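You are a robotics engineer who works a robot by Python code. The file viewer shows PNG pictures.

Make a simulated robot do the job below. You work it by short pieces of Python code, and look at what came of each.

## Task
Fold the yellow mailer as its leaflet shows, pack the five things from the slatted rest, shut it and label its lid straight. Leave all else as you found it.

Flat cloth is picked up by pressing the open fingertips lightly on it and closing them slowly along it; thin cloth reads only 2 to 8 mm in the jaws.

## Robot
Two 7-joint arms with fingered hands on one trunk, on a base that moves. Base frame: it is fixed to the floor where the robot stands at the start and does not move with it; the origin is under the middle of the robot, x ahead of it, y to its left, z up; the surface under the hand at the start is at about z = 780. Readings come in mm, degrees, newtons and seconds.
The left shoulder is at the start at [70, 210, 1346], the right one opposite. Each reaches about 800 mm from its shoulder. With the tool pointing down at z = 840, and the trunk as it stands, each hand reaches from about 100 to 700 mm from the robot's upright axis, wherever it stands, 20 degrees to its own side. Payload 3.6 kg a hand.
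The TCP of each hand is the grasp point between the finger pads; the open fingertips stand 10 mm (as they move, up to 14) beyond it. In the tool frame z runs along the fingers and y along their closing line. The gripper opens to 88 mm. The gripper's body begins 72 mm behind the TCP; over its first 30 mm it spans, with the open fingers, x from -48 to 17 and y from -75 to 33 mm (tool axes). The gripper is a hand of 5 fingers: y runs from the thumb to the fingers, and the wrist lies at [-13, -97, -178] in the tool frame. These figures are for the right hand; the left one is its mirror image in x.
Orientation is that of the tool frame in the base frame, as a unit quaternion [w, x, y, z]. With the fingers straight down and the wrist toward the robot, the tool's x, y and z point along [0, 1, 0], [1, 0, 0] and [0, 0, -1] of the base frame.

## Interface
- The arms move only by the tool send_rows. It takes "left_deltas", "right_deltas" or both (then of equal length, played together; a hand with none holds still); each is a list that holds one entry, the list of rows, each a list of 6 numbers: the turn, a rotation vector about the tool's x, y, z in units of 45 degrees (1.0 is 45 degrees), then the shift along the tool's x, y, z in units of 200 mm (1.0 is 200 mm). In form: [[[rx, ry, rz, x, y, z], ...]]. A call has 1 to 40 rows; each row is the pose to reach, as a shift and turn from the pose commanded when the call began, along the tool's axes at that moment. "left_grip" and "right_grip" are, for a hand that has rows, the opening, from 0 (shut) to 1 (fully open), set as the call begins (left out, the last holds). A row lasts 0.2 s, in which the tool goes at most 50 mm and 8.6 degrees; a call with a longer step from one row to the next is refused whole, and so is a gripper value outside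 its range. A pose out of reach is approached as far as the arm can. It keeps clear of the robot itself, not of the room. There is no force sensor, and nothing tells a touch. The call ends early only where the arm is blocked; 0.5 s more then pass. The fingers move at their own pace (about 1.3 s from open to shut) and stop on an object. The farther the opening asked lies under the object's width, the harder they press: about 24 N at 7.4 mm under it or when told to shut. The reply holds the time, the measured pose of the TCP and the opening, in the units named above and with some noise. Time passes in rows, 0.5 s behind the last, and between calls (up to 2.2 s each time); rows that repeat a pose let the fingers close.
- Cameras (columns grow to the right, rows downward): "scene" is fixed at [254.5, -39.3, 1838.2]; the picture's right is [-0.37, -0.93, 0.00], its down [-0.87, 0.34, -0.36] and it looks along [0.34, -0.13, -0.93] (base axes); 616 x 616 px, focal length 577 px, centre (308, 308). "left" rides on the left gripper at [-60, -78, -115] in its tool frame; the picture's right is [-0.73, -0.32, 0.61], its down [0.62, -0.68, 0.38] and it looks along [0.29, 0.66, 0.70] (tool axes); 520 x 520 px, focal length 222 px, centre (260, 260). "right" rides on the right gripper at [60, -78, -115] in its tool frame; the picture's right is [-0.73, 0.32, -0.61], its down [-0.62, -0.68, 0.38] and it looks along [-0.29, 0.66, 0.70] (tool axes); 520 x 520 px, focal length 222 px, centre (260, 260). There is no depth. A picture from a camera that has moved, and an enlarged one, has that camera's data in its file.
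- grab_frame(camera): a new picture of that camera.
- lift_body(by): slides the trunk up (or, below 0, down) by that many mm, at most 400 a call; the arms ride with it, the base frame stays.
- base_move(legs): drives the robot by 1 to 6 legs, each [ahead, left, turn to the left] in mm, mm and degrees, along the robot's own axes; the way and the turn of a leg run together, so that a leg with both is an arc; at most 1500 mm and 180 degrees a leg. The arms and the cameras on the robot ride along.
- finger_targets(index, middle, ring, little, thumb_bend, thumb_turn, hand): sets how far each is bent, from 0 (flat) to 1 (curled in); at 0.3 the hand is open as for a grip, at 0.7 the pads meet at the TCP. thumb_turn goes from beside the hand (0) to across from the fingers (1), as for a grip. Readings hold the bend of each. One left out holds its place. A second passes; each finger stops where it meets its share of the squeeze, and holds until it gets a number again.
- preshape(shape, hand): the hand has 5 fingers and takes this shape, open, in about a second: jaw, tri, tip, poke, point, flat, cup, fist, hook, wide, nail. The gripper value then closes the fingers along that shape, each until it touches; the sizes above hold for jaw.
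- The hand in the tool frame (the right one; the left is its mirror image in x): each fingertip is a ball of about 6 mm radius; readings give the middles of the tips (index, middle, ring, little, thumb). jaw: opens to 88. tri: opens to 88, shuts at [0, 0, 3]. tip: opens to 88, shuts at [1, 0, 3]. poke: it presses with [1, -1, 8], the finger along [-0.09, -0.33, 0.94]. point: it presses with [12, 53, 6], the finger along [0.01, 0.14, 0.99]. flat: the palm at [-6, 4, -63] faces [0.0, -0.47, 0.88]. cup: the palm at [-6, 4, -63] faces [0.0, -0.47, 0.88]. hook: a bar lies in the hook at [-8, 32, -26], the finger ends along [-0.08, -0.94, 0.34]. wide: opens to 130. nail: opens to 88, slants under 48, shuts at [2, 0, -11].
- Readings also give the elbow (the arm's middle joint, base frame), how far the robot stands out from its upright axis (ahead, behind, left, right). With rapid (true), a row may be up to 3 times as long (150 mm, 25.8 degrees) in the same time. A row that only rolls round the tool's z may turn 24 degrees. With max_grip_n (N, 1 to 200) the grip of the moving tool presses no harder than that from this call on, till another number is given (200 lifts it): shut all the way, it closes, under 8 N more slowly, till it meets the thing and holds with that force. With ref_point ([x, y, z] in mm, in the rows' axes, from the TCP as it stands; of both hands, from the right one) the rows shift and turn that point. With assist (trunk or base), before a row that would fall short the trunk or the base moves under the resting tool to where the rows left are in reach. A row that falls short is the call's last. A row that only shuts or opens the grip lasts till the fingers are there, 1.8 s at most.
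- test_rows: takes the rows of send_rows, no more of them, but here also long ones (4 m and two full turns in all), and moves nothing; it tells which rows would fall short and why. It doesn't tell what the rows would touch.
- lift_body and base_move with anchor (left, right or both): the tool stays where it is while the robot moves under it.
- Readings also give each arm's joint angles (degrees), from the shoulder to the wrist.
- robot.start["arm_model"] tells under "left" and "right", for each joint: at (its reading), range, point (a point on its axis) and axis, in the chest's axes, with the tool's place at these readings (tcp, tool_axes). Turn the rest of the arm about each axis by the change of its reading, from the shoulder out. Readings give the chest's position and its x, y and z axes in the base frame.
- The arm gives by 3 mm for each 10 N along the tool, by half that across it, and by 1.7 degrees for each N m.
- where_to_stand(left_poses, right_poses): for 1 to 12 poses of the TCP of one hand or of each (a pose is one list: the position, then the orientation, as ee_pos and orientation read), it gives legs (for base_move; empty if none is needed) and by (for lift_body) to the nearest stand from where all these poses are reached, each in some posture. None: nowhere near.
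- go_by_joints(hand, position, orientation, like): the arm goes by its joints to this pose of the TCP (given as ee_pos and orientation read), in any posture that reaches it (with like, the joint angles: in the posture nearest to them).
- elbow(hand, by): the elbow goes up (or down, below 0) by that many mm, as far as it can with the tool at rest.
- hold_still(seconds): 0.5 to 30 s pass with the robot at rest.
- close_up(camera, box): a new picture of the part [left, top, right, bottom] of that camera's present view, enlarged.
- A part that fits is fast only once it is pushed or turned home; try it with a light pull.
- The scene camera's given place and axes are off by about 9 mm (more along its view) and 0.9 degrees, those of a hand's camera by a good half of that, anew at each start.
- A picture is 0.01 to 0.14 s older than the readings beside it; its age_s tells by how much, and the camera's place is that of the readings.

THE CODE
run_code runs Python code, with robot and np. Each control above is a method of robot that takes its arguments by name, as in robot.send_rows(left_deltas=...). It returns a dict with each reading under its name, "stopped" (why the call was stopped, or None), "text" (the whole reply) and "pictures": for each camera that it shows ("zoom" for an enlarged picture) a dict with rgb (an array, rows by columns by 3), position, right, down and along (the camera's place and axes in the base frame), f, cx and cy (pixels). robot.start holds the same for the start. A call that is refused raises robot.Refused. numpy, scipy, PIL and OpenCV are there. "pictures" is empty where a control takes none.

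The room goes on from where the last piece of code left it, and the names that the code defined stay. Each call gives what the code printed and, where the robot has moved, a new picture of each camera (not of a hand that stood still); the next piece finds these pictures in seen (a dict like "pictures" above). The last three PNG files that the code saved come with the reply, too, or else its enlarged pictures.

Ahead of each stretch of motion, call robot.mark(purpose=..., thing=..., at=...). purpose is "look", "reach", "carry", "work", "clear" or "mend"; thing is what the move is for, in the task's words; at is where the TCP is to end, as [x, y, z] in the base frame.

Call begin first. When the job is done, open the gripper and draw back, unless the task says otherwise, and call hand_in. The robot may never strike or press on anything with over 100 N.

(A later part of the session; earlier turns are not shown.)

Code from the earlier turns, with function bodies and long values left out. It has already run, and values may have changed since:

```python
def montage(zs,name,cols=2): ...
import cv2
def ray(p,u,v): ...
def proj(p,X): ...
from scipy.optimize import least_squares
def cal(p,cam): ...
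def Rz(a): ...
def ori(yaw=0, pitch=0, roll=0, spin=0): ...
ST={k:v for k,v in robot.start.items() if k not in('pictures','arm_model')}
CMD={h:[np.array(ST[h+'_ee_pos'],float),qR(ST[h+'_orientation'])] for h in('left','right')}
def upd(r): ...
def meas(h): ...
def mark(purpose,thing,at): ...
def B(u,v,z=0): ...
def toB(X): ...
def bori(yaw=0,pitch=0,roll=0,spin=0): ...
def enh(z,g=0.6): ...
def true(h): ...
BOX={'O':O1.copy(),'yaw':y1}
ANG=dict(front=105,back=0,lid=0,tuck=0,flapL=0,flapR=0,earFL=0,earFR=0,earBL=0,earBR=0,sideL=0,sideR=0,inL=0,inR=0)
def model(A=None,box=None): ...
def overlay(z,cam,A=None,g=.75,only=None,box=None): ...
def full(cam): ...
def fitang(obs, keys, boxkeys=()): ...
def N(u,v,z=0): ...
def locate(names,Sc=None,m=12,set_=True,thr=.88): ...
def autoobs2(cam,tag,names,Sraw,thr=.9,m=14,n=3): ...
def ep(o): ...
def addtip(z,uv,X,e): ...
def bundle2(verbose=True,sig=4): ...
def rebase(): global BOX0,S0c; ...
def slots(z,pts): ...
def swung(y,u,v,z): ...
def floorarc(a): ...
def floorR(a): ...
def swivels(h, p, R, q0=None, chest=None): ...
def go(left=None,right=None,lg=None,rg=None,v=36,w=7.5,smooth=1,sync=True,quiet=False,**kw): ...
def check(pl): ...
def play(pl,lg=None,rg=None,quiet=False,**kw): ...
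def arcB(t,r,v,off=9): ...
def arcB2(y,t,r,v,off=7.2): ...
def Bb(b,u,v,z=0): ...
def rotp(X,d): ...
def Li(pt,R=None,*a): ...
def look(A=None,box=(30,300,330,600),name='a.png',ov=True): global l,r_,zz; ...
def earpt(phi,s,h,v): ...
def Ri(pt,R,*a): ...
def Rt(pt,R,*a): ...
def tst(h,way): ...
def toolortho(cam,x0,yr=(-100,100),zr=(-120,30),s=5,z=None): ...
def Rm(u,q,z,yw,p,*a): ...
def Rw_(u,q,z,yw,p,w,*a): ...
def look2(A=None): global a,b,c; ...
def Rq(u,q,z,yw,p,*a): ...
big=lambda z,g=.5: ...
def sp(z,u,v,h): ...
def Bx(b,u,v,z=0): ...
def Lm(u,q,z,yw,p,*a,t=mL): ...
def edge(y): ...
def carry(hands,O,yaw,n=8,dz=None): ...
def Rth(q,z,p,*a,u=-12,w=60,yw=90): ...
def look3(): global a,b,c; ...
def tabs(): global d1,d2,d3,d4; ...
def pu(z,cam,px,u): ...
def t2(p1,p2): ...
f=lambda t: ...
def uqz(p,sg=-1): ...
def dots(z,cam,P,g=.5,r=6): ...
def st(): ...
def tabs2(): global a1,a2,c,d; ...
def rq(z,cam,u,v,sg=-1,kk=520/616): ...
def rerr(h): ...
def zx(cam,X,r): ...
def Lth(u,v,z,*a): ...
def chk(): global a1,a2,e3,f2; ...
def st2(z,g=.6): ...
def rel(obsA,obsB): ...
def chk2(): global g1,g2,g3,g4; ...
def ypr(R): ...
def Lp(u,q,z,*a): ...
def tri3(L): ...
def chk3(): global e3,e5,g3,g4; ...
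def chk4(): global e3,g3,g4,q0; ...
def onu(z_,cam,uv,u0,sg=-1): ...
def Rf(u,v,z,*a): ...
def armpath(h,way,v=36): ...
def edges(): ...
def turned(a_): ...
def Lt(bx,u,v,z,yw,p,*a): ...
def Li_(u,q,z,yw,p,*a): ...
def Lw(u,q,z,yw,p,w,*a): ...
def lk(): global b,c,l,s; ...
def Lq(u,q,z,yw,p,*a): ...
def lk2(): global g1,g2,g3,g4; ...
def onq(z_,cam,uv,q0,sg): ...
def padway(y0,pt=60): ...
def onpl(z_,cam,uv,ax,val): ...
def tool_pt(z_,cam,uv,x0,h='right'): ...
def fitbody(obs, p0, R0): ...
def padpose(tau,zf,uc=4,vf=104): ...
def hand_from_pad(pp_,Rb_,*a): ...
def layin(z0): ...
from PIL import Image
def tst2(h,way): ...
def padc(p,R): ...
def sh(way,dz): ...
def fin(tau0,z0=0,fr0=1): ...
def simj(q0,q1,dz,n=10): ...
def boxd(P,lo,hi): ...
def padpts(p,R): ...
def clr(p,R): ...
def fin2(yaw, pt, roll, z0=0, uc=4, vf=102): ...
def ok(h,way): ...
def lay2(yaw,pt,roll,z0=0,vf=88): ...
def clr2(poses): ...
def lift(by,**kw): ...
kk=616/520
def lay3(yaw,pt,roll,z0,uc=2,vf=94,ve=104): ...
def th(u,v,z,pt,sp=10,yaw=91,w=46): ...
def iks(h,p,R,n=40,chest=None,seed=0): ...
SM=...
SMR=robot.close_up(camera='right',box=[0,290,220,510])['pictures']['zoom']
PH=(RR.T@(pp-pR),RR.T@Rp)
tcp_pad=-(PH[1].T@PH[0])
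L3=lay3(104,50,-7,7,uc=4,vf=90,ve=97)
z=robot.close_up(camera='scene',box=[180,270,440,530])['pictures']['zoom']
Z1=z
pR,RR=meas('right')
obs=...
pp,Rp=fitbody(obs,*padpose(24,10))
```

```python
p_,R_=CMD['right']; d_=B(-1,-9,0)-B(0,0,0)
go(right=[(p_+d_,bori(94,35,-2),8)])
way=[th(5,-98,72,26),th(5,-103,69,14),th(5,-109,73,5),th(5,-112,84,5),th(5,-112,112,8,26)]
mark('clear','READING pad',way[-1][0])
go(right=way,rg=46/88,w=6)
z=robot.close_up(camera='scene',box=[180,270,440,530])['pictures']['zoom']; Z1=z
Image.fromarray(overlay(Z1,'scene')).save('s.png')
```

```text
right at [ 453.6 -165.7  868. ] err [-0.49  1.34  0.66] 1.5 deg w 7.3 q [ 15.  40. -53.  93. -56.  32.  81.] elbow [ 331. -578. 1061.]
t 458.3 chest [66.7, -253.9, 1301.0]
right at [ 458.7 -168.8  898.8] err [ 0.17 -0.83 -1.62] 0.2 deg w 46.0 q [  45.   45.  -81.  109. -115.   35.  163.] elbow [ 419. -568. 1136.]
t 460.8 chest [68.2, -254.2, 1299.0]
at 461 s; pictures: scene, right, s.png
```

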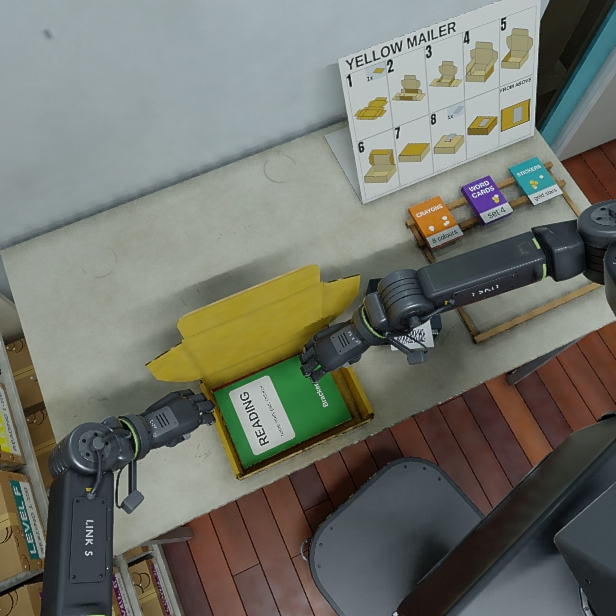

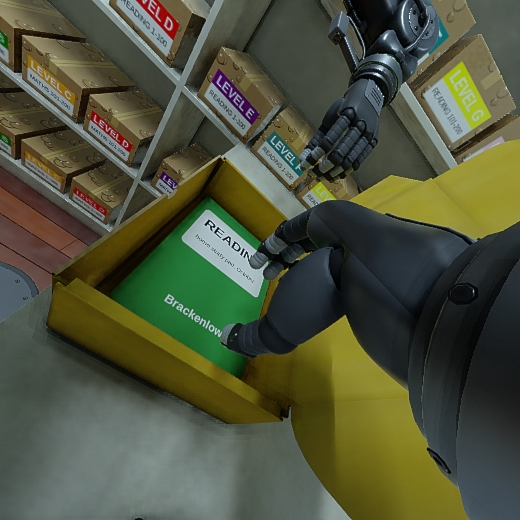

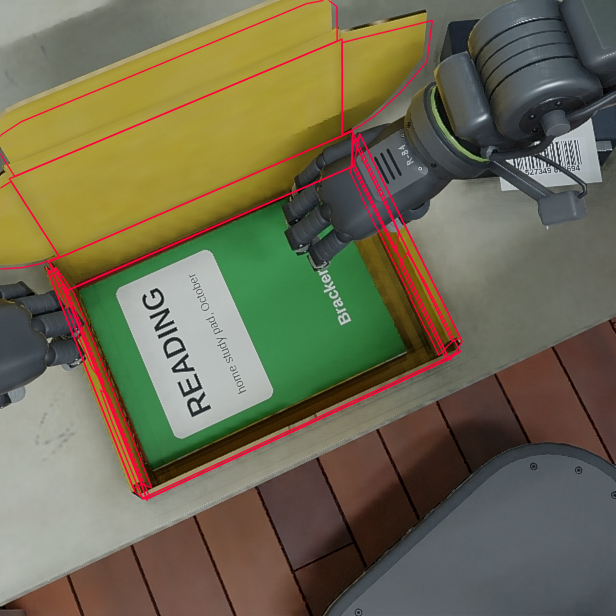

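```python
for uv in[(81,290),(151,469),(406,352)]: print(toB(onpl(Z1,'scene',uv,2,782.4+13.6)).round(1))
Fr,Po=model(dict(ANG,lid=90,back=90,flapL=90,flapR=90,tuck=90))
for n in('lid','flapL','tuck','front','inL','topL'): print(n,np.array([toB(x) for x in Po[n]]).round(1).tolist())
za=robot.close_up(camera='scene',box=[195,400,275,480])['pictures']['zoom']
zb=robot.close_up(camera='right',box=[170,140,290,260])['pictures']['zoom']
zc=robot.close_up(camera='scene',box=[190,355,270,435])['pictures']['zoom']
zd=robot.close_up(camera='left',box=[220,200,440,420])['pictures']['zoom']
montage([enh(z_,.6) for z_ in(za,zc,zb,zd)],'s.png')
```

```text
[ 77.4 111.7  13.6]
[-68.1 112.8  13.6]
[-68.2 -94.9  13.6]
lid [[85.0, -113.5, 75.0], [-80.0, -113.5, 75.0], [-80.0, 113.5, 75.0], [85.0, 113.5, 75.0]]
flapL [[83.0, 113.5, 75.0], [81.0, 113.5, 61.0], [73.0, 113.5, 48.0], [51.0, 113.5, 29.0], [14.0, 113.5, 8.5], [-51.0, 113.5, 8.5], [-75.0, 113.5, 75.0]]
tuck [[-80.0, -110.0, 75.0], [-80.0, -110.0, 27.0], [-80.0, -104.0, 13.0], [-80.0, -90.0, 7.0], [-80.0, 90.0, 7.0], [-80.0, 104.0, 13.0], [-80.0, 110.0, 27.0], [-80.0, 110.0, 75.0]]
front [[-85.0, 122.0, 0.0], [-91.6, 122.0, 75.2], [-91.6, 11.0, 75.2], [-90.7, 0.0, 64.8], [-91.6, -11.0, 75.2], [-91.6, -122.0, 75.2], [-85.0, -122.0, 0.0]]
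inL [[83.0, 118.5, 76.5], [79.5, 118.1, 4.0], [60.0, 118.1, 4.0], [59.0, 118.1, 1.5], [31.0, 118.1, 1.5], [30.0, 118.1, 4.0], [-30.0, 118.1, 4.0], [-31.0, 118.1, 1.5], [-59.0, 118.1, 1.5], [-60.0, 118.1, 4.0], [-79.5, 118.1, 4.0], [-83.0, 118.5, 76.5]]
topL [[83.0, 124.9, 75.5], [83.0, 118.5, 76.5], [-83.0, 118.5, 76.5], [-83.0, 124.9, 75.5]]
at 461 s; pictures: s.png
```

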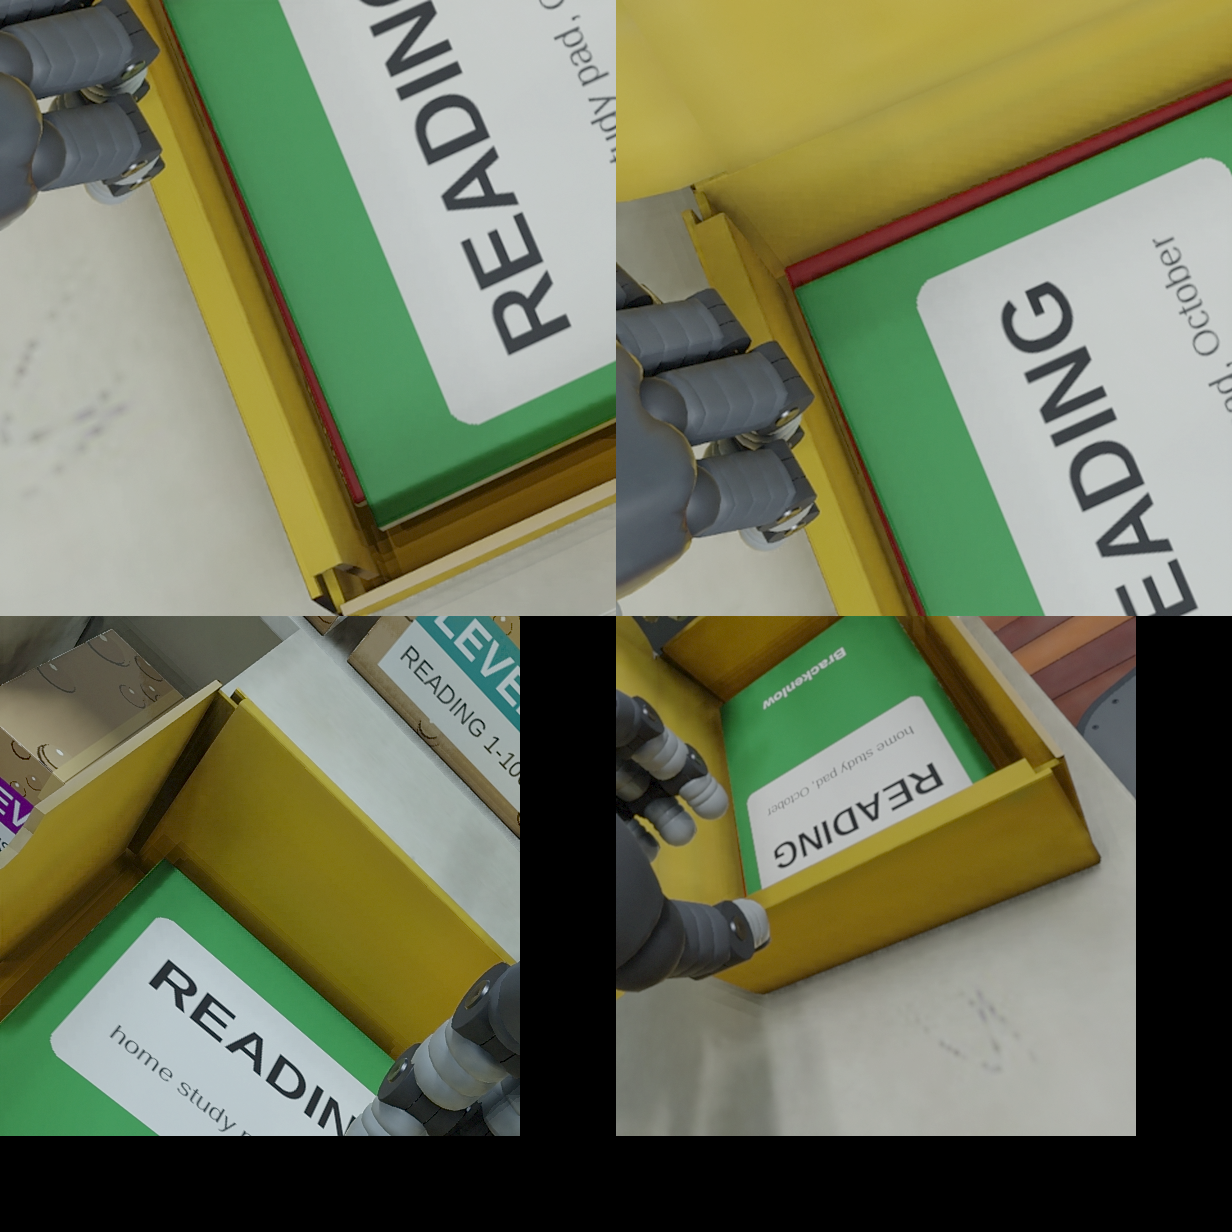

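```python
s6=616/1040
def fitcub(obs,x0):
    def f(w):
        out=[]
        for z_,cam,uv,sg in obs:
            k_=z_['rgb'].shape[0]/616; o,d_=ray(cal(z_,cam),uv[0]*k_,uv[1]*k_); d_=d_/np.linalg.norm(d_)
            X=np.array([w[0],w[1],w[6]])+Rz(w[2])@np.array([sg[0]*w[3]/2,sg[1]*w[4]/2,sg[2]*w[5]]); out+=list(np.cross(X-o,d_))
        return np.array(out+[(w[6]-799)*.5])
    s_=least_squares(f,x0); print(s_.x.round(1),'res',np.linalg.norm(s_.fun[:-1].reshape(-1,3),axis=1).round(1)); return s_.x
def ob(z_,cam,L,sc=1): return [(z_,cam,(u*sc,v*sc),sg) for u,v,sg in L]
FL,FR,NR,NL=(1,1,1),(1,-1,1),(-1,-1,1),(-1,1,1); nl,nr,fl=(-1,1,0),(-1,-1,0),(1,1,0)
TH={}
TH['CRAYONS']=fitcub(ob(SM[0],'scene',[(146,232,FL),(334,157,FR),(482,398,NR),(291,478,NL),(284,492,nl),(473,413,nr),(140,249,fl)])+ob(SMR,'right',[(257,120,FL),(443,232,FR),(279,353,NR),(14,207,NL),(248,387,nr)],s6),[680,-495,2,100,72,12,799])
TH['WORD CARDS']=fitcub(ob(SM[1],'scene',[(139,224,FL),(304,155,FR),(450,378,NR),(281,449,NL),(269,471,nl),(436,400,nr)])+ob(SMR,'right',[(469,432,NL),(669,544,NR),(433,479,nl),(637,588,nr)],s6),[685,-615,2,95,65,18,799])
TH['STICKERS']=fitcub(ob(SM[2],'scene',[(118,232,FL),(289,163,FR),(449,389,NR),(275,462,NL),(270,471,nl)])+ob(SMR,'right',[(802,659,NL),(987,759,NR),(788,678,nl),(975,778,nr)],s6),[688,-732,2,100,70,8,799])
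for n,t in TH.items():
    for pt in(0,8):
        s_=iks('right',np.array([t[0],t[1],803.]),ori(t[2],pt),n=14); print(n,pt,len(s_),[(round(m_),q.round(0)) for m_,q,el in s_[:1]])
Image.new('RGB',(8,8)).save('s.png')
```

```text
[ 682.7 -499.2    2.    98.7   70.9   11.3  797.1] res [1.1 1.8 1.9 1.3 0.8 1.6 1.1 2.4 1.6 1.8 1.8 2. ]
[ 686.2 -617.9    2.5   92.8   64.2   13.9  798.3] res [0.3 0.5 1.7 1.4 1.6 1.9 1.7 1.6 1.9 1.9]
[ 689.8 -736.2    2.8   98.3   68.7    5.1  799.5] res [0.6 1.  1.8 1.3 1.3 1.9 1.4 1.2 1. ]
CRAYONS 0 6 [(29, array([  65.,   57., -118.,   75.,   18.,  -24.,  100.]))]
CRAYONS 8 3 [(29, array([  62.,   58., -118.,   78.,   -6.,  -29.,  122.]))]
WORD CARDS 0 8 [(30, array([  53.,   64., -104.,   61., -134.,    7., -118.]))]
WORD CARDS 8 7 [(33, array([  49.,   66., -104.,   64.,  -31.,  -11.,  139.]))]
STICKERS 0 8 [(9, array([  34.,   43.,   31.,   11., -131.,   40.,  116.]))]
STICKERS 8 7 [(25, array([ 19.,  50., -14.,  27., -71.,  28., 117.]))]
at 461 s; pictures: s.png
```

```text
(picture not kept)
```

```python
def vlen(z_,cam,top,bot,X,sc=1):
    pc=cal(z_,cam); k_=z_['rgb'].shape[0]/616; a=proj(pc,np.array([X,np.array(X)-[0,0,10]])); d=(a[1]-a[0])/10; e=(np.array(bot)-top)*sc*k_; return round(float(e@d/(d@d)),1)
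print('crayons',vlen(SM[0],'scene',(291,478),(284,492),(632,-465,810)),vlen(SM[0],'scene',(482,398),(473,413),(635,-536,810)),vlen(SMR,'right',(279,353),(248,387),(635,-536,810),s6))
print('cards',vlen(SM[1],'scene',(281,449),(269,471),(638,-588,813)),vlen(SMR,'right',(469,432),(433,479),(638,-588,813),s6),vlen(SMR,'right',(669,544),(637,588),(641,-652,813),s6))
print('stickers',vlen(SM[2],'scene',(275,462),(270,471),(639,-704,805)),vlen(SMR,'right',(802,659),(788,678),(639,-704,805),s6),vlen(SMR,'right',(987,759),(975,778),(642,-773,805),s6))
def pk(u,v,z,sp=20,yaw=-90,pt=22,h='left'):
    R=bori(yaw,pt); return (B(u,v,z)-R@np.array([-2.5 if h=='left' else 2.5,-.9,1.9]),R,sp)
t=TH['CRAYONS']; gC=np.array([t[0],t[1],803.]); RC=ori(t[2],0)
wr=[((432,-270,935),ori(72,8)),((470,-400,930),ori(35,4)),((640,-490,890),ori(6,0)),(gC+[0,0,35],RC,24)]
wl=[pk(2,70,120,30,-86,16),pk(4,36,60,26),pk(4,34,27,16)]
print(ok('right',wr+[(gC,RC)]),ok('left',wl+[pk(4,20,17)]))
for q,e,a_,el,wr_ in armpath('left',wl)[::2]: print(q.round(0),round(e,1),round(a_,1),el.round(0),wr_.round(0))
Image.new('RGB',(8,8)).save('s.png')
```

```text
crayons 10.2 10.6 10.5
cards 14.4 14.3 13.8
stickers 5.4 6.1 6.1
OK OK
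[ 44.  49. -62.  85. -69.  64.  98.] 0.0 0.0 [ 155.  221. 1150.] [ 436.  180. 1079.]
[ 43.  43. -64.  84. -69.  63.  96.] 0.0 0.0 [ 173.  201. 1130.] [ 449.  138. 1054.]
[ 40.  36. -64.  75. -66.  64.  87.] 0.0 0.0 [ 188.  173. 1105.] [ 458.  117. 1007.]
[ 39.  30. -65.  63. -63.  66.  77.] 0.0 0.0 [ 203.  147. 1090.] [464. 108. 962.]
[ 39.  27. -67.  57. -61.  66.  73.] 0.0 0.0 [ 211.  134. 1085.] [464. 106. 940.]
at 461 s; pictures: scene, s.png
```

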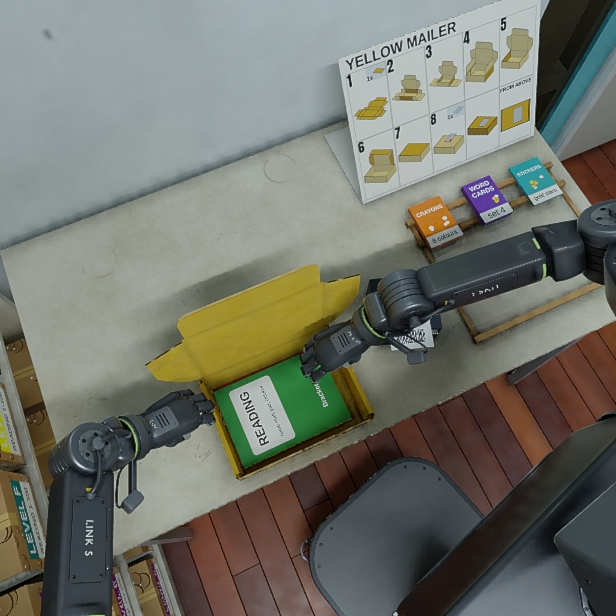

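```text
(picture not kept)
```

```python
def shape(h,s):
    r=robot.preshape(shape=s,hand=h); upd(r); print(h,s,r['stopped'],ST[h+'_width'],ST[h+'_fingertips'])
mark('reach','READING pad',pk(4,2,20)[0])
shape('left','poke')
mark('reach','CRAYONS',gC)
shape('right','wide')
wl=[pk(2,60,125,26,-86,16),pk(4,6,70,24),pk(4,2,26,16),pk(4,2,20,6)]
go(left=wl,right=wr,rg=.92,v=40)
pL,RL=meas('left'); print('tip',toB(pL+RL@np.array(ST['left_fingertips'][0])),ST['left_fingertips'][0]); print(ST['right_fingertips'])
z=robot.close_up(camera='scene',box=[180,270,440,530])['pictures']['zoom']; Z1=z
Image.fromarray(z['rgb']).save('s.png')
```

```text
left poke None 0.2 [[-1.0, 5.2, 3.5], [7.9, -3.2, -37.8], [21.2, -6.1, -42.9], [33.0, -7.6, -46.3], [-8.8, 1.5, -31.8]]
right wide None 129.0 [[5.2, 70.1, -12.1], [-10.6, 69.7, -10.9], [-24.2, 68.3, -13.3], [-37.8, 63.1, -29.3], [-0.4, -70.5, -11.5]]
left at [458.2 -82.8 805. ] err [ 0.5  -0.29  0.5 ] 0.4 deg w 0.2 q [ 37.  24. -65.  58. -66.  64.  76.] elbow [ 209.  120. 1075.]
right at [ 683.5 -502.9  836.3] err [ 0.82 -3.69 -1.7 ] 0.9 deg w 119.1 q [  10.   15.   20.   81. -164.   59.  172.] elbow [ 296. -493. 1016.]
t 467.6 chest [66.7, -253.7, 1299.0]
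tip [ 5.07  1.78 19.94] [-1.9, -1.2, 2.4]
[[5.1, 64.3, -8.4], [-10.1, 66.3, -6.6], [-22.5, 66.9, -10.6], [-37.8, 60.7, -25.8], [0.0, -65.0, -8.6]]
at 468 s; pictures: scene, right, left, s.png
```

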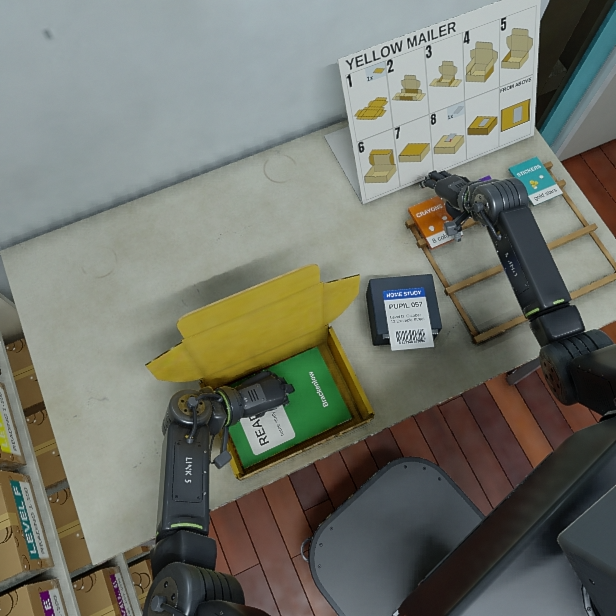

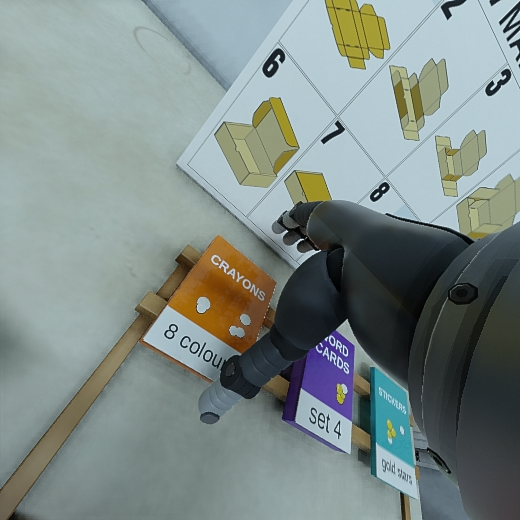

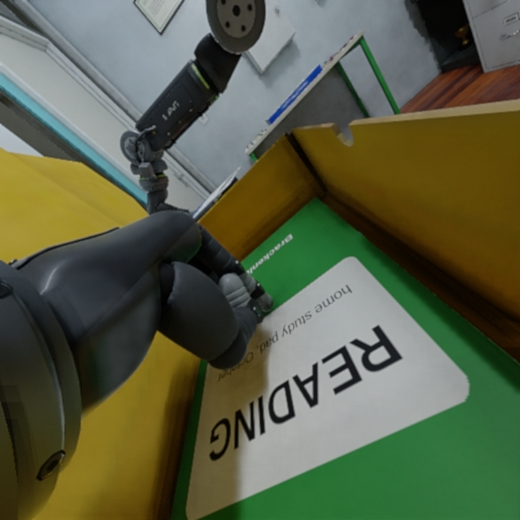

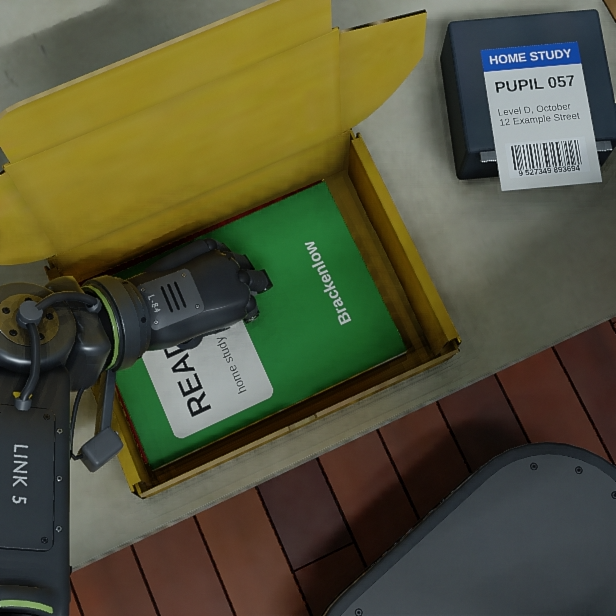

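```python
mark('work','READING pad',pk(4,-10,17.5)[0])
go(left=[pk(4,2,17.5,4),pk(4,-10,17.5,4)])
pL,RL=meas('left'); print('tip',toB(pL+RL@np.array(ST['left_fingertips'][0])),ST['left_fingertips'][0])
z=robot.close_up(camera='scene',box=[180,270,440,530])['pictures']['zoom']; Z1=z
Image.fromarray(z['rgb']).save('s.png')
```

```text
left at [458.9 -93.5 806.1] err [0.8  1.01 4.1 ] 0.2 deg w 0.2 q [ 37.  23. -65.  59. -66.  63.  77.] elbow [ 214.  111. 1075.]
t 469.3 chest [66.4, -252.9, 1300.3]
tip [ 5.63 -7.91 21.16] [-1.7, -2.1, 1.9]
at 469 s; pictures: scene, left, s.png
```

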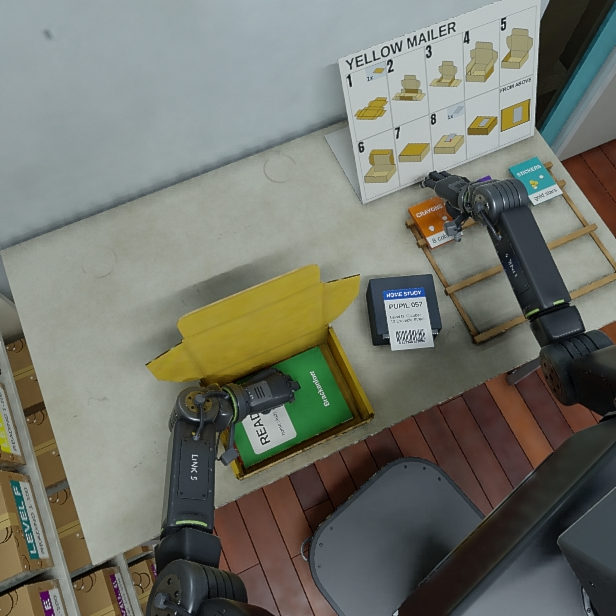

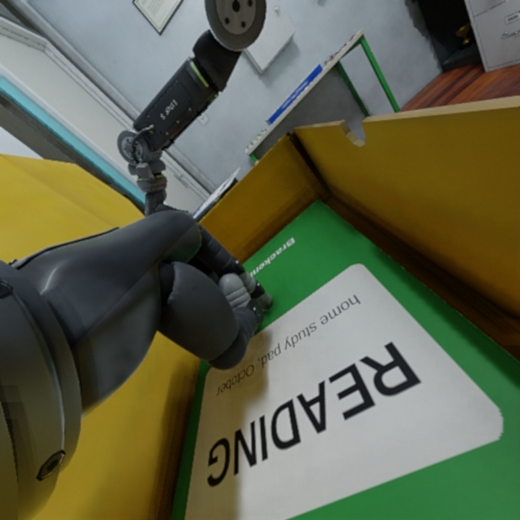

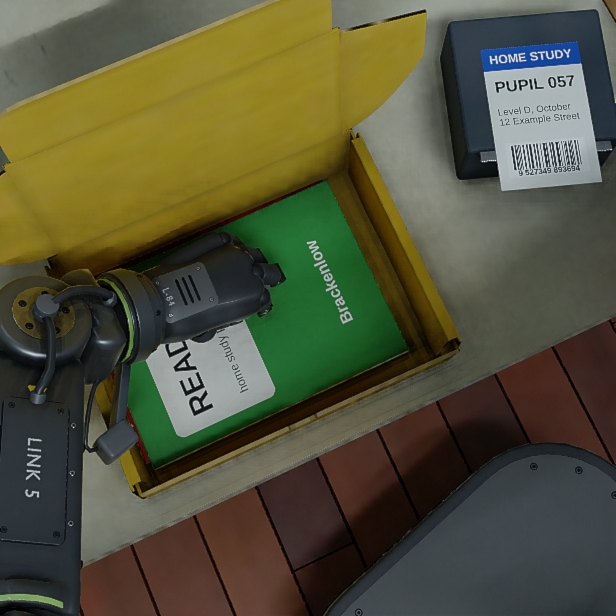

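```python
go(left=[pk(4,-14,16,4,pt=26),pk(4,-24,16,4,pt=27)])
pL,RL=meas('left'); print('tip',toB(pL+RL@np.array(ST['left_fingertips'][0])),ST['left_fingertips'][0])
z=robot.close_up(camera='scene',box=[180,270,440,530])['pictures']['zoom']; Z1=z
Image.fromarray(overlay(z,'scene')).save('s.png')
```

```text
left at [ 460.1 -108.1  804.1] err [1.55 0.21 3.6 ] 0.2 deg w 0.2 q [ 35.  20. -63.  54. -63.  65.  72.] elbow [ 216.  101. 1065.]
t 471.5 chest [66.7, -253.3, 1300.3]
tip [  5.96 -27.28  20.12] [-2.1, 2.4, 3.0]
at 472 s; pictures: scene, left, s.png
```

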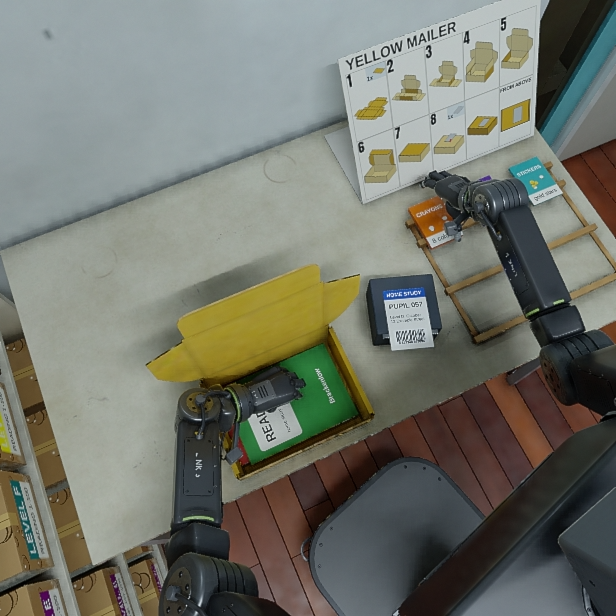

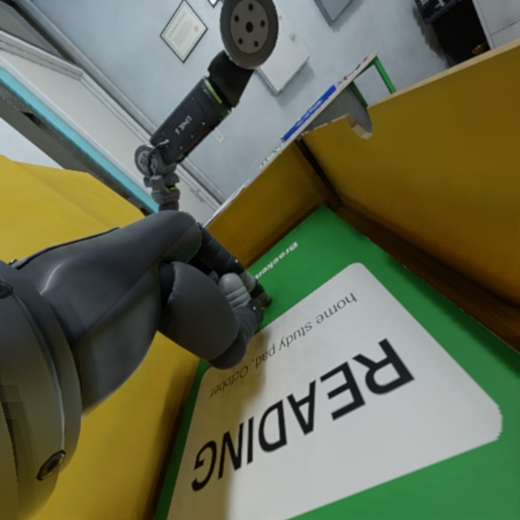

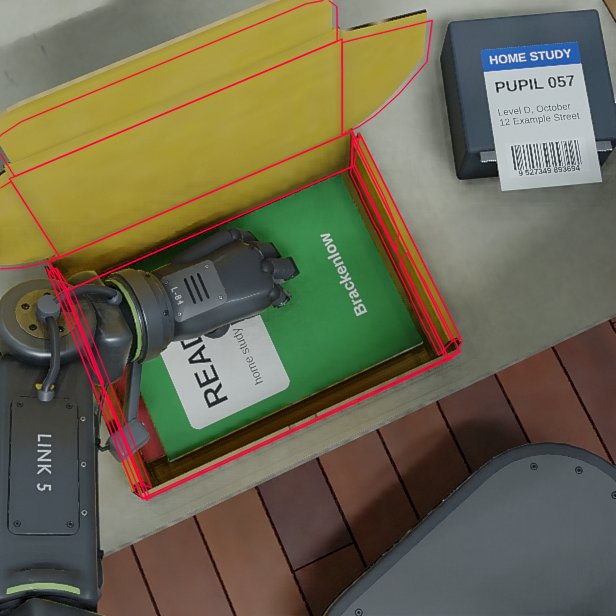

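```python
za=robot.close_up(camera='scene',box=[305,330,395,420])['pictures']['zoom']
zb=robot.close_up(camera='scene',box=[310,380,390,460])['pictures']['zoom']
for uv in[(341,176),(423,343),(166,459)]: print(toB(onpl(Z1,'scene',uv,2,782.4+13.6)).round(1))
Image.fromarray(np.hstack([enh(za,.6),enh(zb,.6)])).save('s.png')
```

```text
[  77.9 -108.7   13.6]
[ -67.4 -109.6   13.6]
[-66.1 100.1  13.6]
at 472 s; pictures: s.png
```

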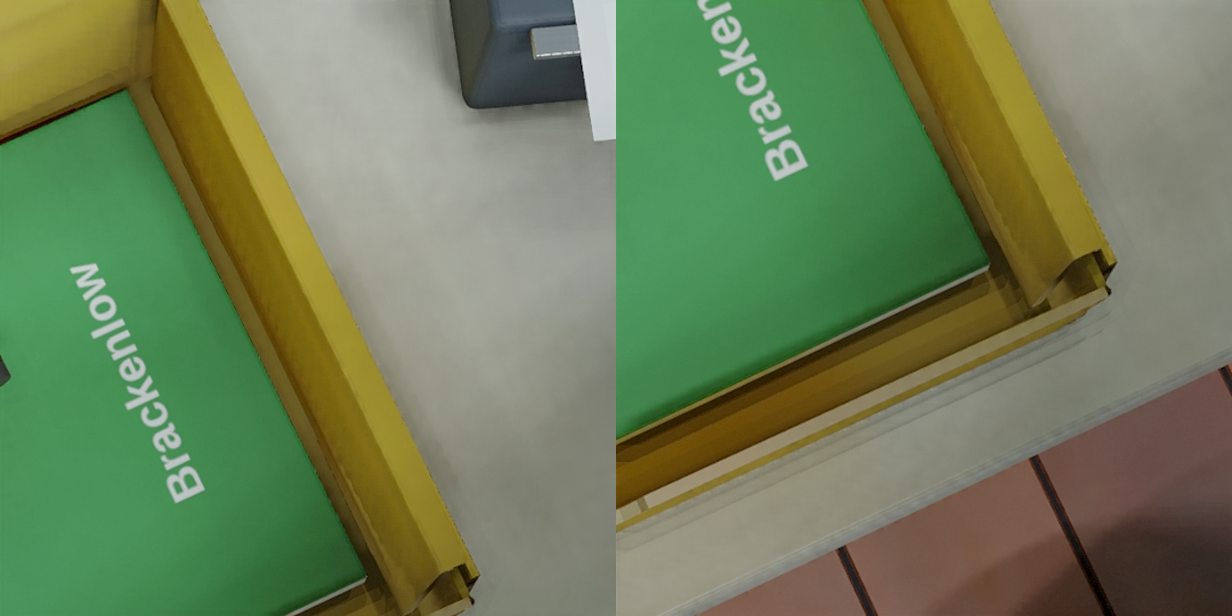

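```python
ZA=robot.close_up(camera='right',box=[120,215,300,395])['pictures']['zoom']
ZB=robot.close_up(camera='right',box=[265,320,445,500])['pictures']['zoom']
def cub(t):
    return np.array([np.array([t[0],t[1],t[6]])+Rz(t[2])@np.array([a*t[3]/2,b*t[4]/2,t[5]]) for a,b in((1,1),(1,-1),(-1,-1),(-1,1))])
TH['CRAYONS'][5:]=[10.4,798.5]; TH['WORD CARDS'][5:]=[14.2,798.5]; TH['STICKERS'][5:]=[5.9,798.5]
def drawc(z_,cam,T=None,sc=1.5):
    im=cv2.resize(enh(z_,.8),None,fx=sc,fy=sc,interpolation=cv2.INTER_CUBIC); pc=cal(z_,cam)
    for n,t in (T or TH).items():
        uv=proj(pc,cub(t))*sc
        if abs(uv).max()<1e4: cv2.polylines(im,[np.round((uv-.5)*8).astype(np.int32)],True,(255,0,0),1,cv2.LINE_AA,3)
    return im
Image.fromarray(np.hstack([drawc(ZA,'right'),drawc(ZB,'right')])).save('s.png')
```

```text
at 472 s; pictures: s.png
```

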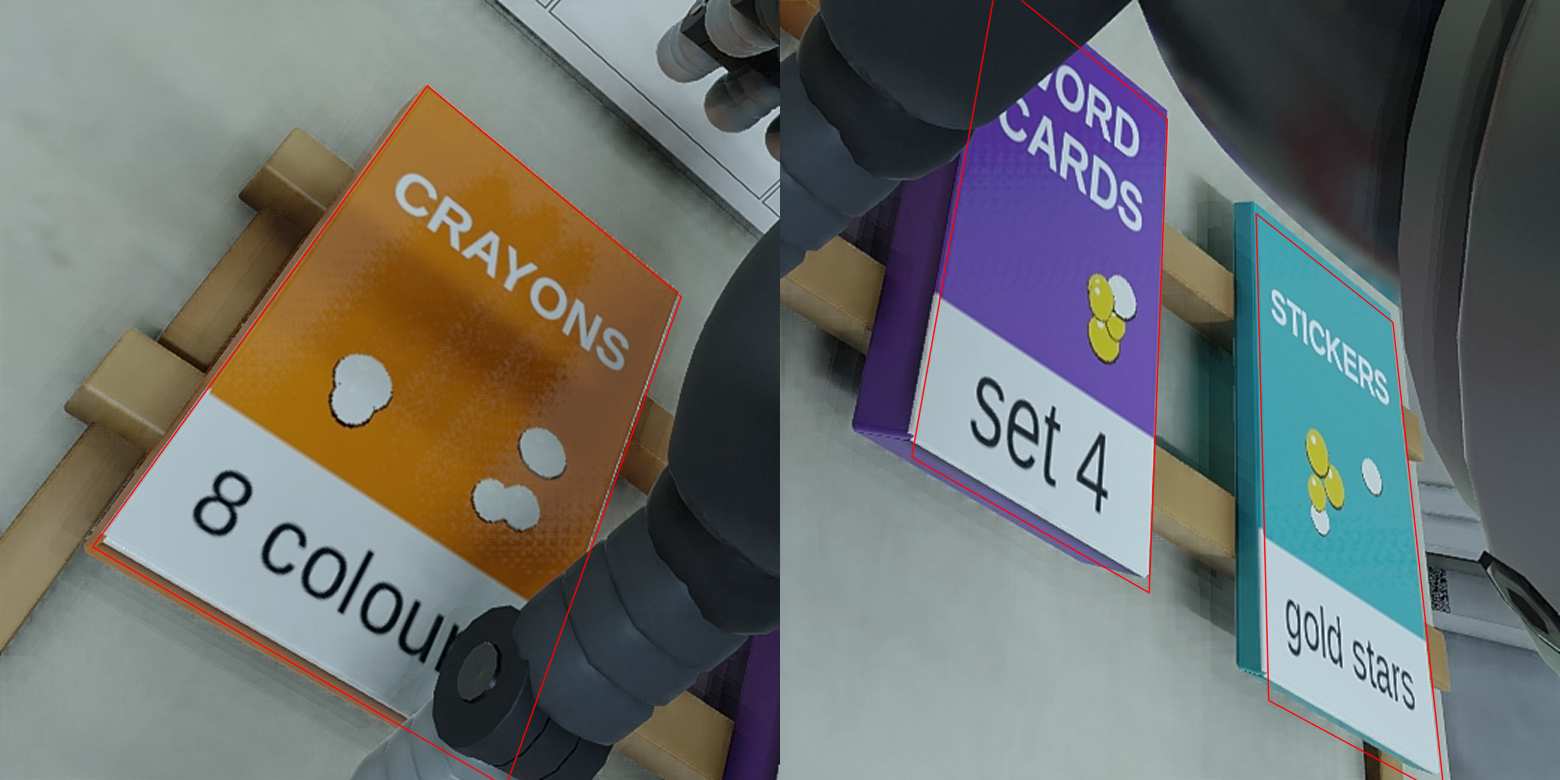

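```python
LH=np.array([89.9,0,74.8])
def lidf(th_,H=None):
    t=np.radians(th_); return (LH if H is None else np.array(H,float)),np.array([-np.cos(t),0,np.sin(t)]),np.array([-np.sin(t),0,-np.cos(t)])
def flappose(sg,th_,phi,rel,al=15,s=118,w=48,out=0,H=None,sp=20):
    H,es,n=lidf(th_,H); f=np.radians(phi); vv=np.array([0,sg,0.]); ew=vv*np.cos(f)+n*np.sin(f); m=-n*np.cos(f)+vv*np.sin(f)
    a=np.radians(al); z=-ew*np.cos(a)-es*np.sin(a); r=np.radians(rel)
    z2=z*np.cos(r)-m*np.sin(r); y2=m*np.cos(r)+z*np.sin(r); R=np.c_[np.cross(y2,z2),y2,z2]
    P=H+vv*113.5+es*s+ew*w-z*out-z2*2.5
    return (B(*P),Rz(BOX['yaw'])@R,sp)
for h,sg in(('left',1),('right',-1)):
  for al in(15,35):
    for th_,phi,rel,out in((94,0,-15,36),(94,0,-15,0),(92,50,5,0),(90,96,25,0),(60,94,25,0),(60,90,25,40)):
        p,R,_=flappose(sg,th_,phi,rel,al=al+(0 if th_>70 else 12),out=out); s_=iks(h,p,R,n=12)
        print(h,al,th_,phi,toB(p).round(0),'wrist',(p+R@np.array([13*sg,-97,-178])).round(0),[(round(m_),q.round(0).tolist(),el.round(0).tolist()) for m_,q,el in s_[:1]])
Image.new('RGB',(8,8)).save('s.png')
```

```text
left 15 94 0 [ 98. 199. 202.] wrist [ 400.  258. 1020.] [(32, [25.0, 41.0, -32.0, 70.0, 132.0, -45.0, -12.0], [126.0, 188.0, 1094.0])]
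left 15 94 0 [ 98. 164. 193.] wrist [ 401.  223. 1011.] [(33, [24.0, 41.0, -35.0, 74.0, 131.0, -39.0, -12.0], [121.0, 183.0, 1087.0])]
left 15 92 50 [ 56. 146. 195.] wrist [ 309.  112. 1019.] [(32, [-8.0, 23.0, -7.0, 108.0, -132.0, 23.0, -125.0], [19.0, 76.0, 1016.0])]
left 15 90 96 [ 40. 109. 193.] wrist [ 292.  -14. 1016.] [(28, [-14.0, 14.0, -20.0, 116.0, -41.0, -35.0, 138.0], [2.0, 16.0, 1003.0])]
left 15 60 94 [-13. 111. 153.] wrist [235.  -6. 912.] [(33, [-23.0, 10.0, -14.0, 101.0, -131.0, -23.0, -131.0], [-40.0, -16.0, 1011.0])]
left 15 60 90 [-53. 115. 151.] wrist [194.   9. 910.] [(33, [-28.0, 19.0, -17.0, 104.0, -131.0, -28.0, -127.0], [-73.0, 21.0, 1030.0])]
left 35 94 0 [ 99. 193. 215.] wrist [ 405.  235. 1080.] [(32, [64.0, 58.0, -94.0, 83.0, -7.0, 19.0, 140.0], [148.0, 253.0, 1218.0])]
left 35 94 0 [ 98. 163. 194.] wrist [ 405.  205. 1059.] [(47, [65.0, 56.0, -99.0, 85.0, 8.0, 15.0, 125.0], [159.0, 247.0, 1213.0])]
left 35 92 50 [ 56. 146. 195.] wrist [ 330.   98. 1080.] [(29, [40.0, 61.0, -74.0, 115.0, -2.0, -37.0, 143.0], [97.0, 247.0, 1174.0])]
left 35 90 96 [ 40. 109. 194.] wrist [ 318.  -10. 1082.] []
left 35 60 94 [-13. 111. 154.] wrist [239.  -3. 983.] [(27, [-24.0, 18.0, -18.0, 117.0, 134.0, 28.0, -33.0], [-50.0, 23.0, 1020.0])]
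left 35 60 90 [-51. 115. 165.] wrist [200.   9. 994.] [(21, [-31.0, 24.0, -16.0, 123.0, 133.0, 25.0, -31.0], [-87.0, 42.0, 1043.0])]
right 15 94 0 [  98. -199.  202.] wrist [ 423. -430. 1020.] [(27, [-20.0, 24.0, -3.0, 117.0, -132.0, 19.0, -127.0], [167.0, -570.0, 1026.0])]
right 15 94 0 [  98. -164.  193.] wrist [ 421. -395. 1011.] [(29, [-18.0, 13.0, -2.0, 115.0, -132.0, 23.0, -136.0], [155.0, -515.0, 1006.0])]
right 15 92 50 [  56. -146.  195.] wrist [ 323. -290. 1019.] [(17, [-29.0, -6.0, -15.0, 122.0, 125.0, 27.0, -54.0], [66.0, -431.0, 1021.0])]
right 15 90 96 [  40. -109.  193.] wrist [ 297. -166. 1016.] [(9, [-18.0, -10.0, -35.0, 107.0, -89.0, -67.0, 163.0], [108.0, -389.0, 1008.0])]
right 15 60 94 [ -13. -111.  153.] wrist [ 241. -177.  912.] [(9, [-26.0, -14.0, -28.0, 89.0, -127.0, -63.0, -157.0], [67.0, -384.0, 1025.0])]
right 15 60 90 [ -53. -115.  151.] wrist [ 201. -195.  910.] [(11, [-33.0, -12.0, -30.0, 92.0, -132.0, -62.0, -154.0], [36.0, -400.0, 1038.0])]
right 35 94 0 [  99. -193.  215.] wrist [ 427. -406. 1080.] [(15, [-15.0, 4.0, 7.0, 127.0, -149.0, 51.0, -142.0], [154.0, -472.0, 998.0])]
right 35 94 0 [  98. -163.  194.] wrist [ 424. -377. 1059.] [(11, [-15.0, -0.0, 4.0, 123.0, -153.0, 47.0, -144.0], [148.0, -448.0, 996.0])]
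right 35 92 50 [  56. -146.  195.] wrist [ 342. -275. 1080.] [(15, [-21.0, -4.0, -20.0, 129.0, 141.0, 58.0, -80.0], [106.0, -429.0, 1006.0])]
right 35 90 96 [  40. -109.  194.] wrist [ 323. -167. 1082.] [(5, [-17.0, -18.0, -31.0, 116.0, 110.0, 74.0, -43.0], [104.0, -350.0, 1018.0])]
right 35 60 94 [ -13. -111.  154.] wrist [ 245. -180.  983.] []
right 35 60 90 [ -51. -115.  165.] wrist [ 206. -195.  994.] [(1, [-31.0, -4.0, -42.0, 111.0, -95.0, -66.0, 171.0], [50.0, -439.0, 1029.0])]
at 472 s; pictures: s.png
```

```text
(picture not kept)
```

```python
pw,Rw,_=flappose(1,94,0,-15,al=25,out=48)
wl=[pk(4,-23,30,12,pt=27),pk(4,-5,110,34,pt=27),(B(15,130,185),bori(-86,42),40),(pw+[-40,0,0],Rw,36)]
gC=np.array([683.5,-502.5,803.]); RC=ori(1.5,0)
wr=[(gC,RC,12)]
print(ok('left',wl),ok('right',wr))
print([ (q.round(0).tolist(),el.round(0).tolist()) for q,e,a_,el,w_ in armpath('left',wl)[::4]])
mark('reach','CRAYONS',gC)
go(left=wl,right=wr,sync=False)
go(right=[(gC,RC)],rg=88/130,max_grip_n=12)
print(ST['right_width'],ST['right_fingertips'])
z=robot.close_up(camera='right',box=[120,170,380,430])['pictures']['zoom']
Image.fromarray(z['rgb']).save('s.png')
```

```text
OK OK
[([36.0, 20.0, -64.0, 54.0, -62.0, 65.0, 72.0], [215.0, 101.0, 1067.0]), ([40.0, 35.0, -62.0, 75.0, -57.0, 67.0, 84.0], [190.0, 169.0, 1104.0]), ([52.0, 44.0, -76.0, 61.0, -23.0, 79.0, 71.0], [188.0, 212.0, 1159.0]), ([52.0, 49.0, -82.0, 63.0, -7.0, 68.0, 87.0], [168.0, 226.0, 1169.0]), ([51.0, 56.0, -83.0, 72.0, 1.0, 51.0, 106.0], [138.0, 242.0, 1181.0]), ([55.0, 63.0, -88.0, 83.0, 6.0, 31.0, 128.0], [116.0, 256.0, 1207.0])]
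left at [503.2 125.1 994.5] err [-0.14 -0.64 -1.71] 0.2 deg w 0.2 q [ 45.  63. -73.  85.  -9.  28. 142.] elbow [ 102.  254. 1188.]
right at [ 683.7 -503.8  803.1] err [ 0.2 -1.3  0.1] 0.7 deg w 119.1 q [   9.   15.   19.   75. -164.   52.  172.] elbow [ 294. -496. 1012.]
t 477.1 chest [67.3, -252.7, 1300.2]
right at [ 684.7 -503.1  804.8] err [ 1.2 -0.6  1.8] 0.9 deg w 92.6 q [   9.   15.   19.   75. -164.   52.  172.] elbow [ 294. -496. 1012.]
t 478.5 chest [66.8, -252.4, 1300.2]
92.6 [[4.7, 54.2, -0.5], [-10.6, 51.9, 2.3], [-23.2, 53.1, -0.7], [-36.0, 45.1, -14.0], [2.0, -56.6, -0.5]]
at 479 s; pictures: scene, right, left, s.png
```

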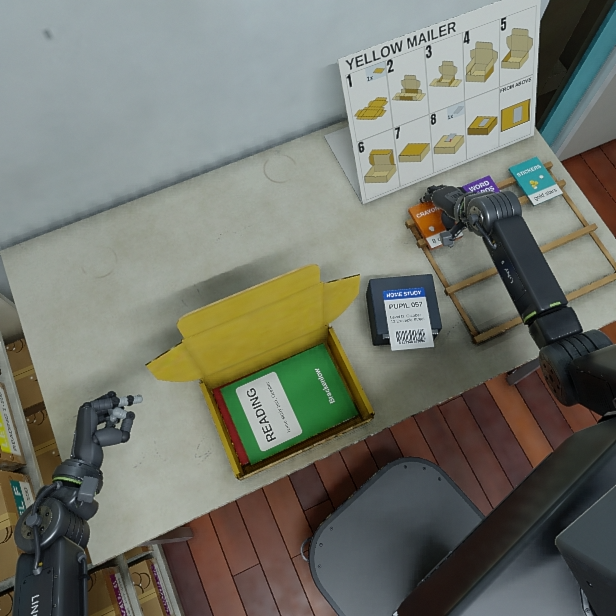

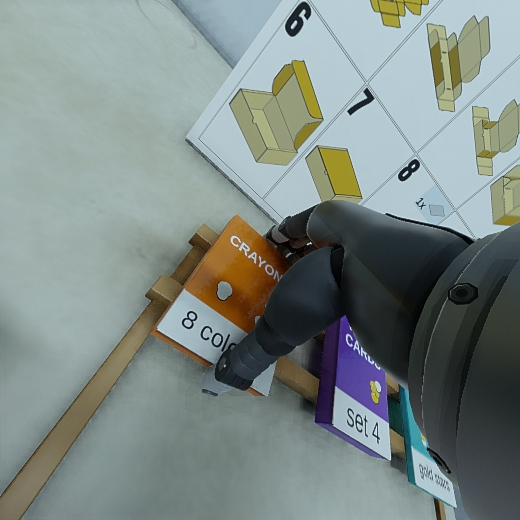

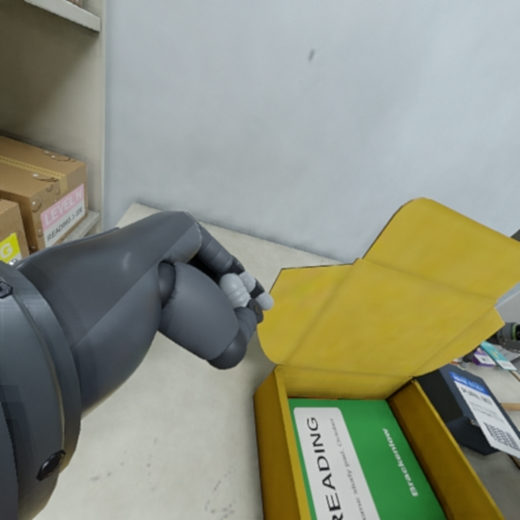

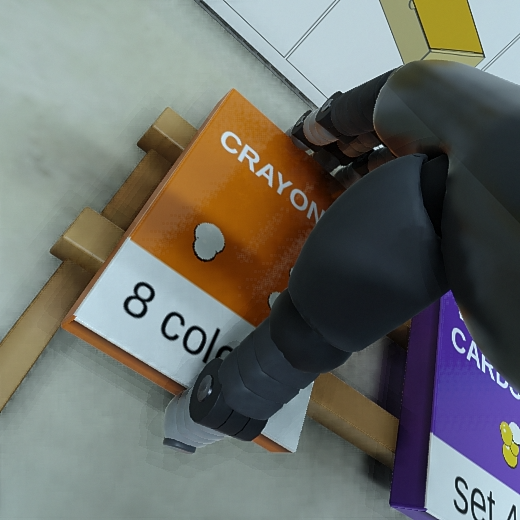

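```python
def carryway(g,v,ztcp,yaw=0,u=0):
    R=bori(yaw,0)
    return [(g+[0,0,22],ori(1.5,0),14),(g+[-25,10,75],ori(4,0),30),((520,-410,905),ori(12,0),42),((448,-320,905),ori(16,0),42),(B(u-4,v-70,112),bori(yaw+8,0),42),(B(u,v-6,90),R,32),(B(u,v,ztcp+14),R,22),(B(u,v,ztcp),R,8)]
for v_ in(48,40):
    way=carryway(gC,v_,14.5+6); print(ok('right',way))
for q,e,a_,el,wr_ in armpath('right',way)[::2]: print(q.round(0),round(e,1),round(a_,1),el.round(0),wr_.round(0))
Image.new('RGB',(8,8)).save('s.png')
```

```text
row 6, 7, 8, 9, 10, 11, 12, 13, 14, 15, 16, 17, 18, 19, 20, 21, 22, 23 (row 6: joint 5, 7 at its end (1 is at the shoulder); short by 22.0 mm and 1.0 degrees; an
 row 6, 7, 8, 9, 10, 11, 12, 13, 14, 15, 16, 17, 18, 19, 20, 21, 22, 23 (row 6: joint 5, 7 at its end (1 is at the shoulder); short by 22.0 mm and 1.0 degrees; an
[  10.   14.   21.   76. -163.   54.  171.] 9.4 2.9 [ 297. -485. 1015.] [ 587. -518.  988.]
[   8.   13.   22.   86. -163.   62.  171.] 9.6 2.7 [ 285. -487. 1011.] [ 576. -515. 1026.]
[   1.   10.   23.  103. -163.   71.  171.] 10.2 2.9 [ 248. -480. 1001.] [ 533. -497. 1062.]
[  -9.    3.   20.  119. -163.   75.  171.] 18.1 5.1 [ 184. -461.  994.] [ 465. -462. 1076.]
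[ -18.   -4.   13.  131. -163.   76.  171.] 38.2 10.8 [ 126. -440. 1000.] [ 405. -418. 1086.]
[ -26.  -13.    2.  138. -163.   74.  171.] 79.6 22.7 [  77. -401. 1018.] [ 356. -362. 1096.]
[ -26.  -22.   -9.  137. -163.   73.  171.] 131.8 38.1 [  66. -348. 1034.] [ 344. -298. 1110.]
[ -27.  -22.  -19.  130. -163.   68.  171.] 143.7 46.8 [  59. -346. 1038.] [ 327. -247. 1098.]
[ -29.  -22.  -22.  121. -163.   61.  171.] 134.4 50.7 [  49. -348. 1042.] [ 310. -216. 1055.]
[ -28.  -22.  -14.  110. -163.   51.  171.] 98.0 44.9 [  57. -349. 1038.] [ 318. -226.  990.]
[ -19.  -22.    1.  100. -163.   41.  171.] 101.7 33.4 [ 101. -342. 1021.] [ 374. -269.  947.]
[ -14.  -22.    8.  100. -163.   38.  171.] 153.9 31.5 [ 122. -339. 1016.] [ 403. -293.  952.]
at 479 s; pictures: scene, s.png
```

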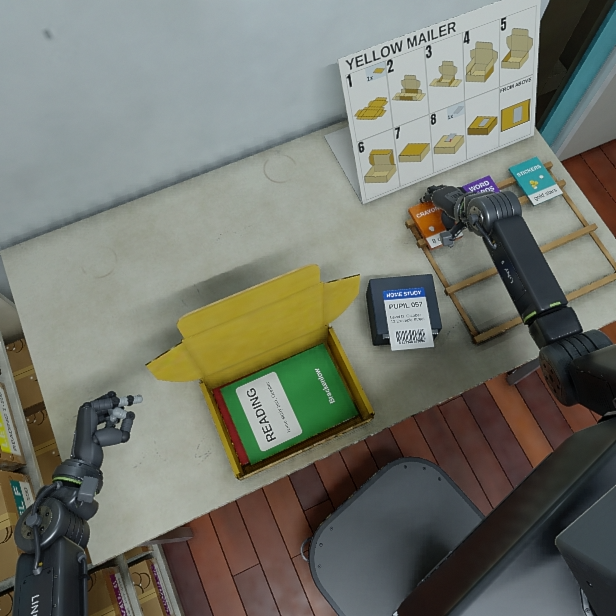

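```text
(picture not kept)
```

```python
def carryway(g,ztcp,u=4,v=0,yaw=90):
    R=bori(yaw,0)
    return [(g+[0,0,22],ori(2.5,0),14),(g+[-30,5,75],ori(10,0),30),((500,-420,910),ori(40,3),42),((440,-290,915),ori(72,4),42),(B(u-4,v-70,122),bori(yaw-4,2),42),(B(u,v-4,95),R,32),(B(u,v,ztcp+14),R,22),(B(u,v,ztcp),R,8)]
way=carryway(gC,14.5+6+1.5,u=6,v=-2); print(ok('right',way))
mark('carry','CRAYONS',way[-1][0])
go(right=way,w=8)
print(ST['right_width'],ST['right_fingertips'])
z=robot.close_up(camera='right',box=[100,170,380,450])['pictures']['zoom']
Image.fromarray(z['rgb']).save('s.png')
```

```text
OK
right at [457.  -85.  807.5] err [-0.33  1.4   3.1 ] 0.8 deg w 91.8 q [  19.   11.  -46.   83. -137.   58.  142.] elbow [ 319. -432. 1016.]
t 483.6 chest [65.4, -252.5, 1300.0]
91.8 [[4.7, 54.2, -0.5], [-8.7, 53.6, 2.1], [-23.2, 53.1, -0.7], [-36.5, 43.9, -13.6], [0.3, -54.5, -0.8]]
at 484 s; pictures: scene, right, s.png
```

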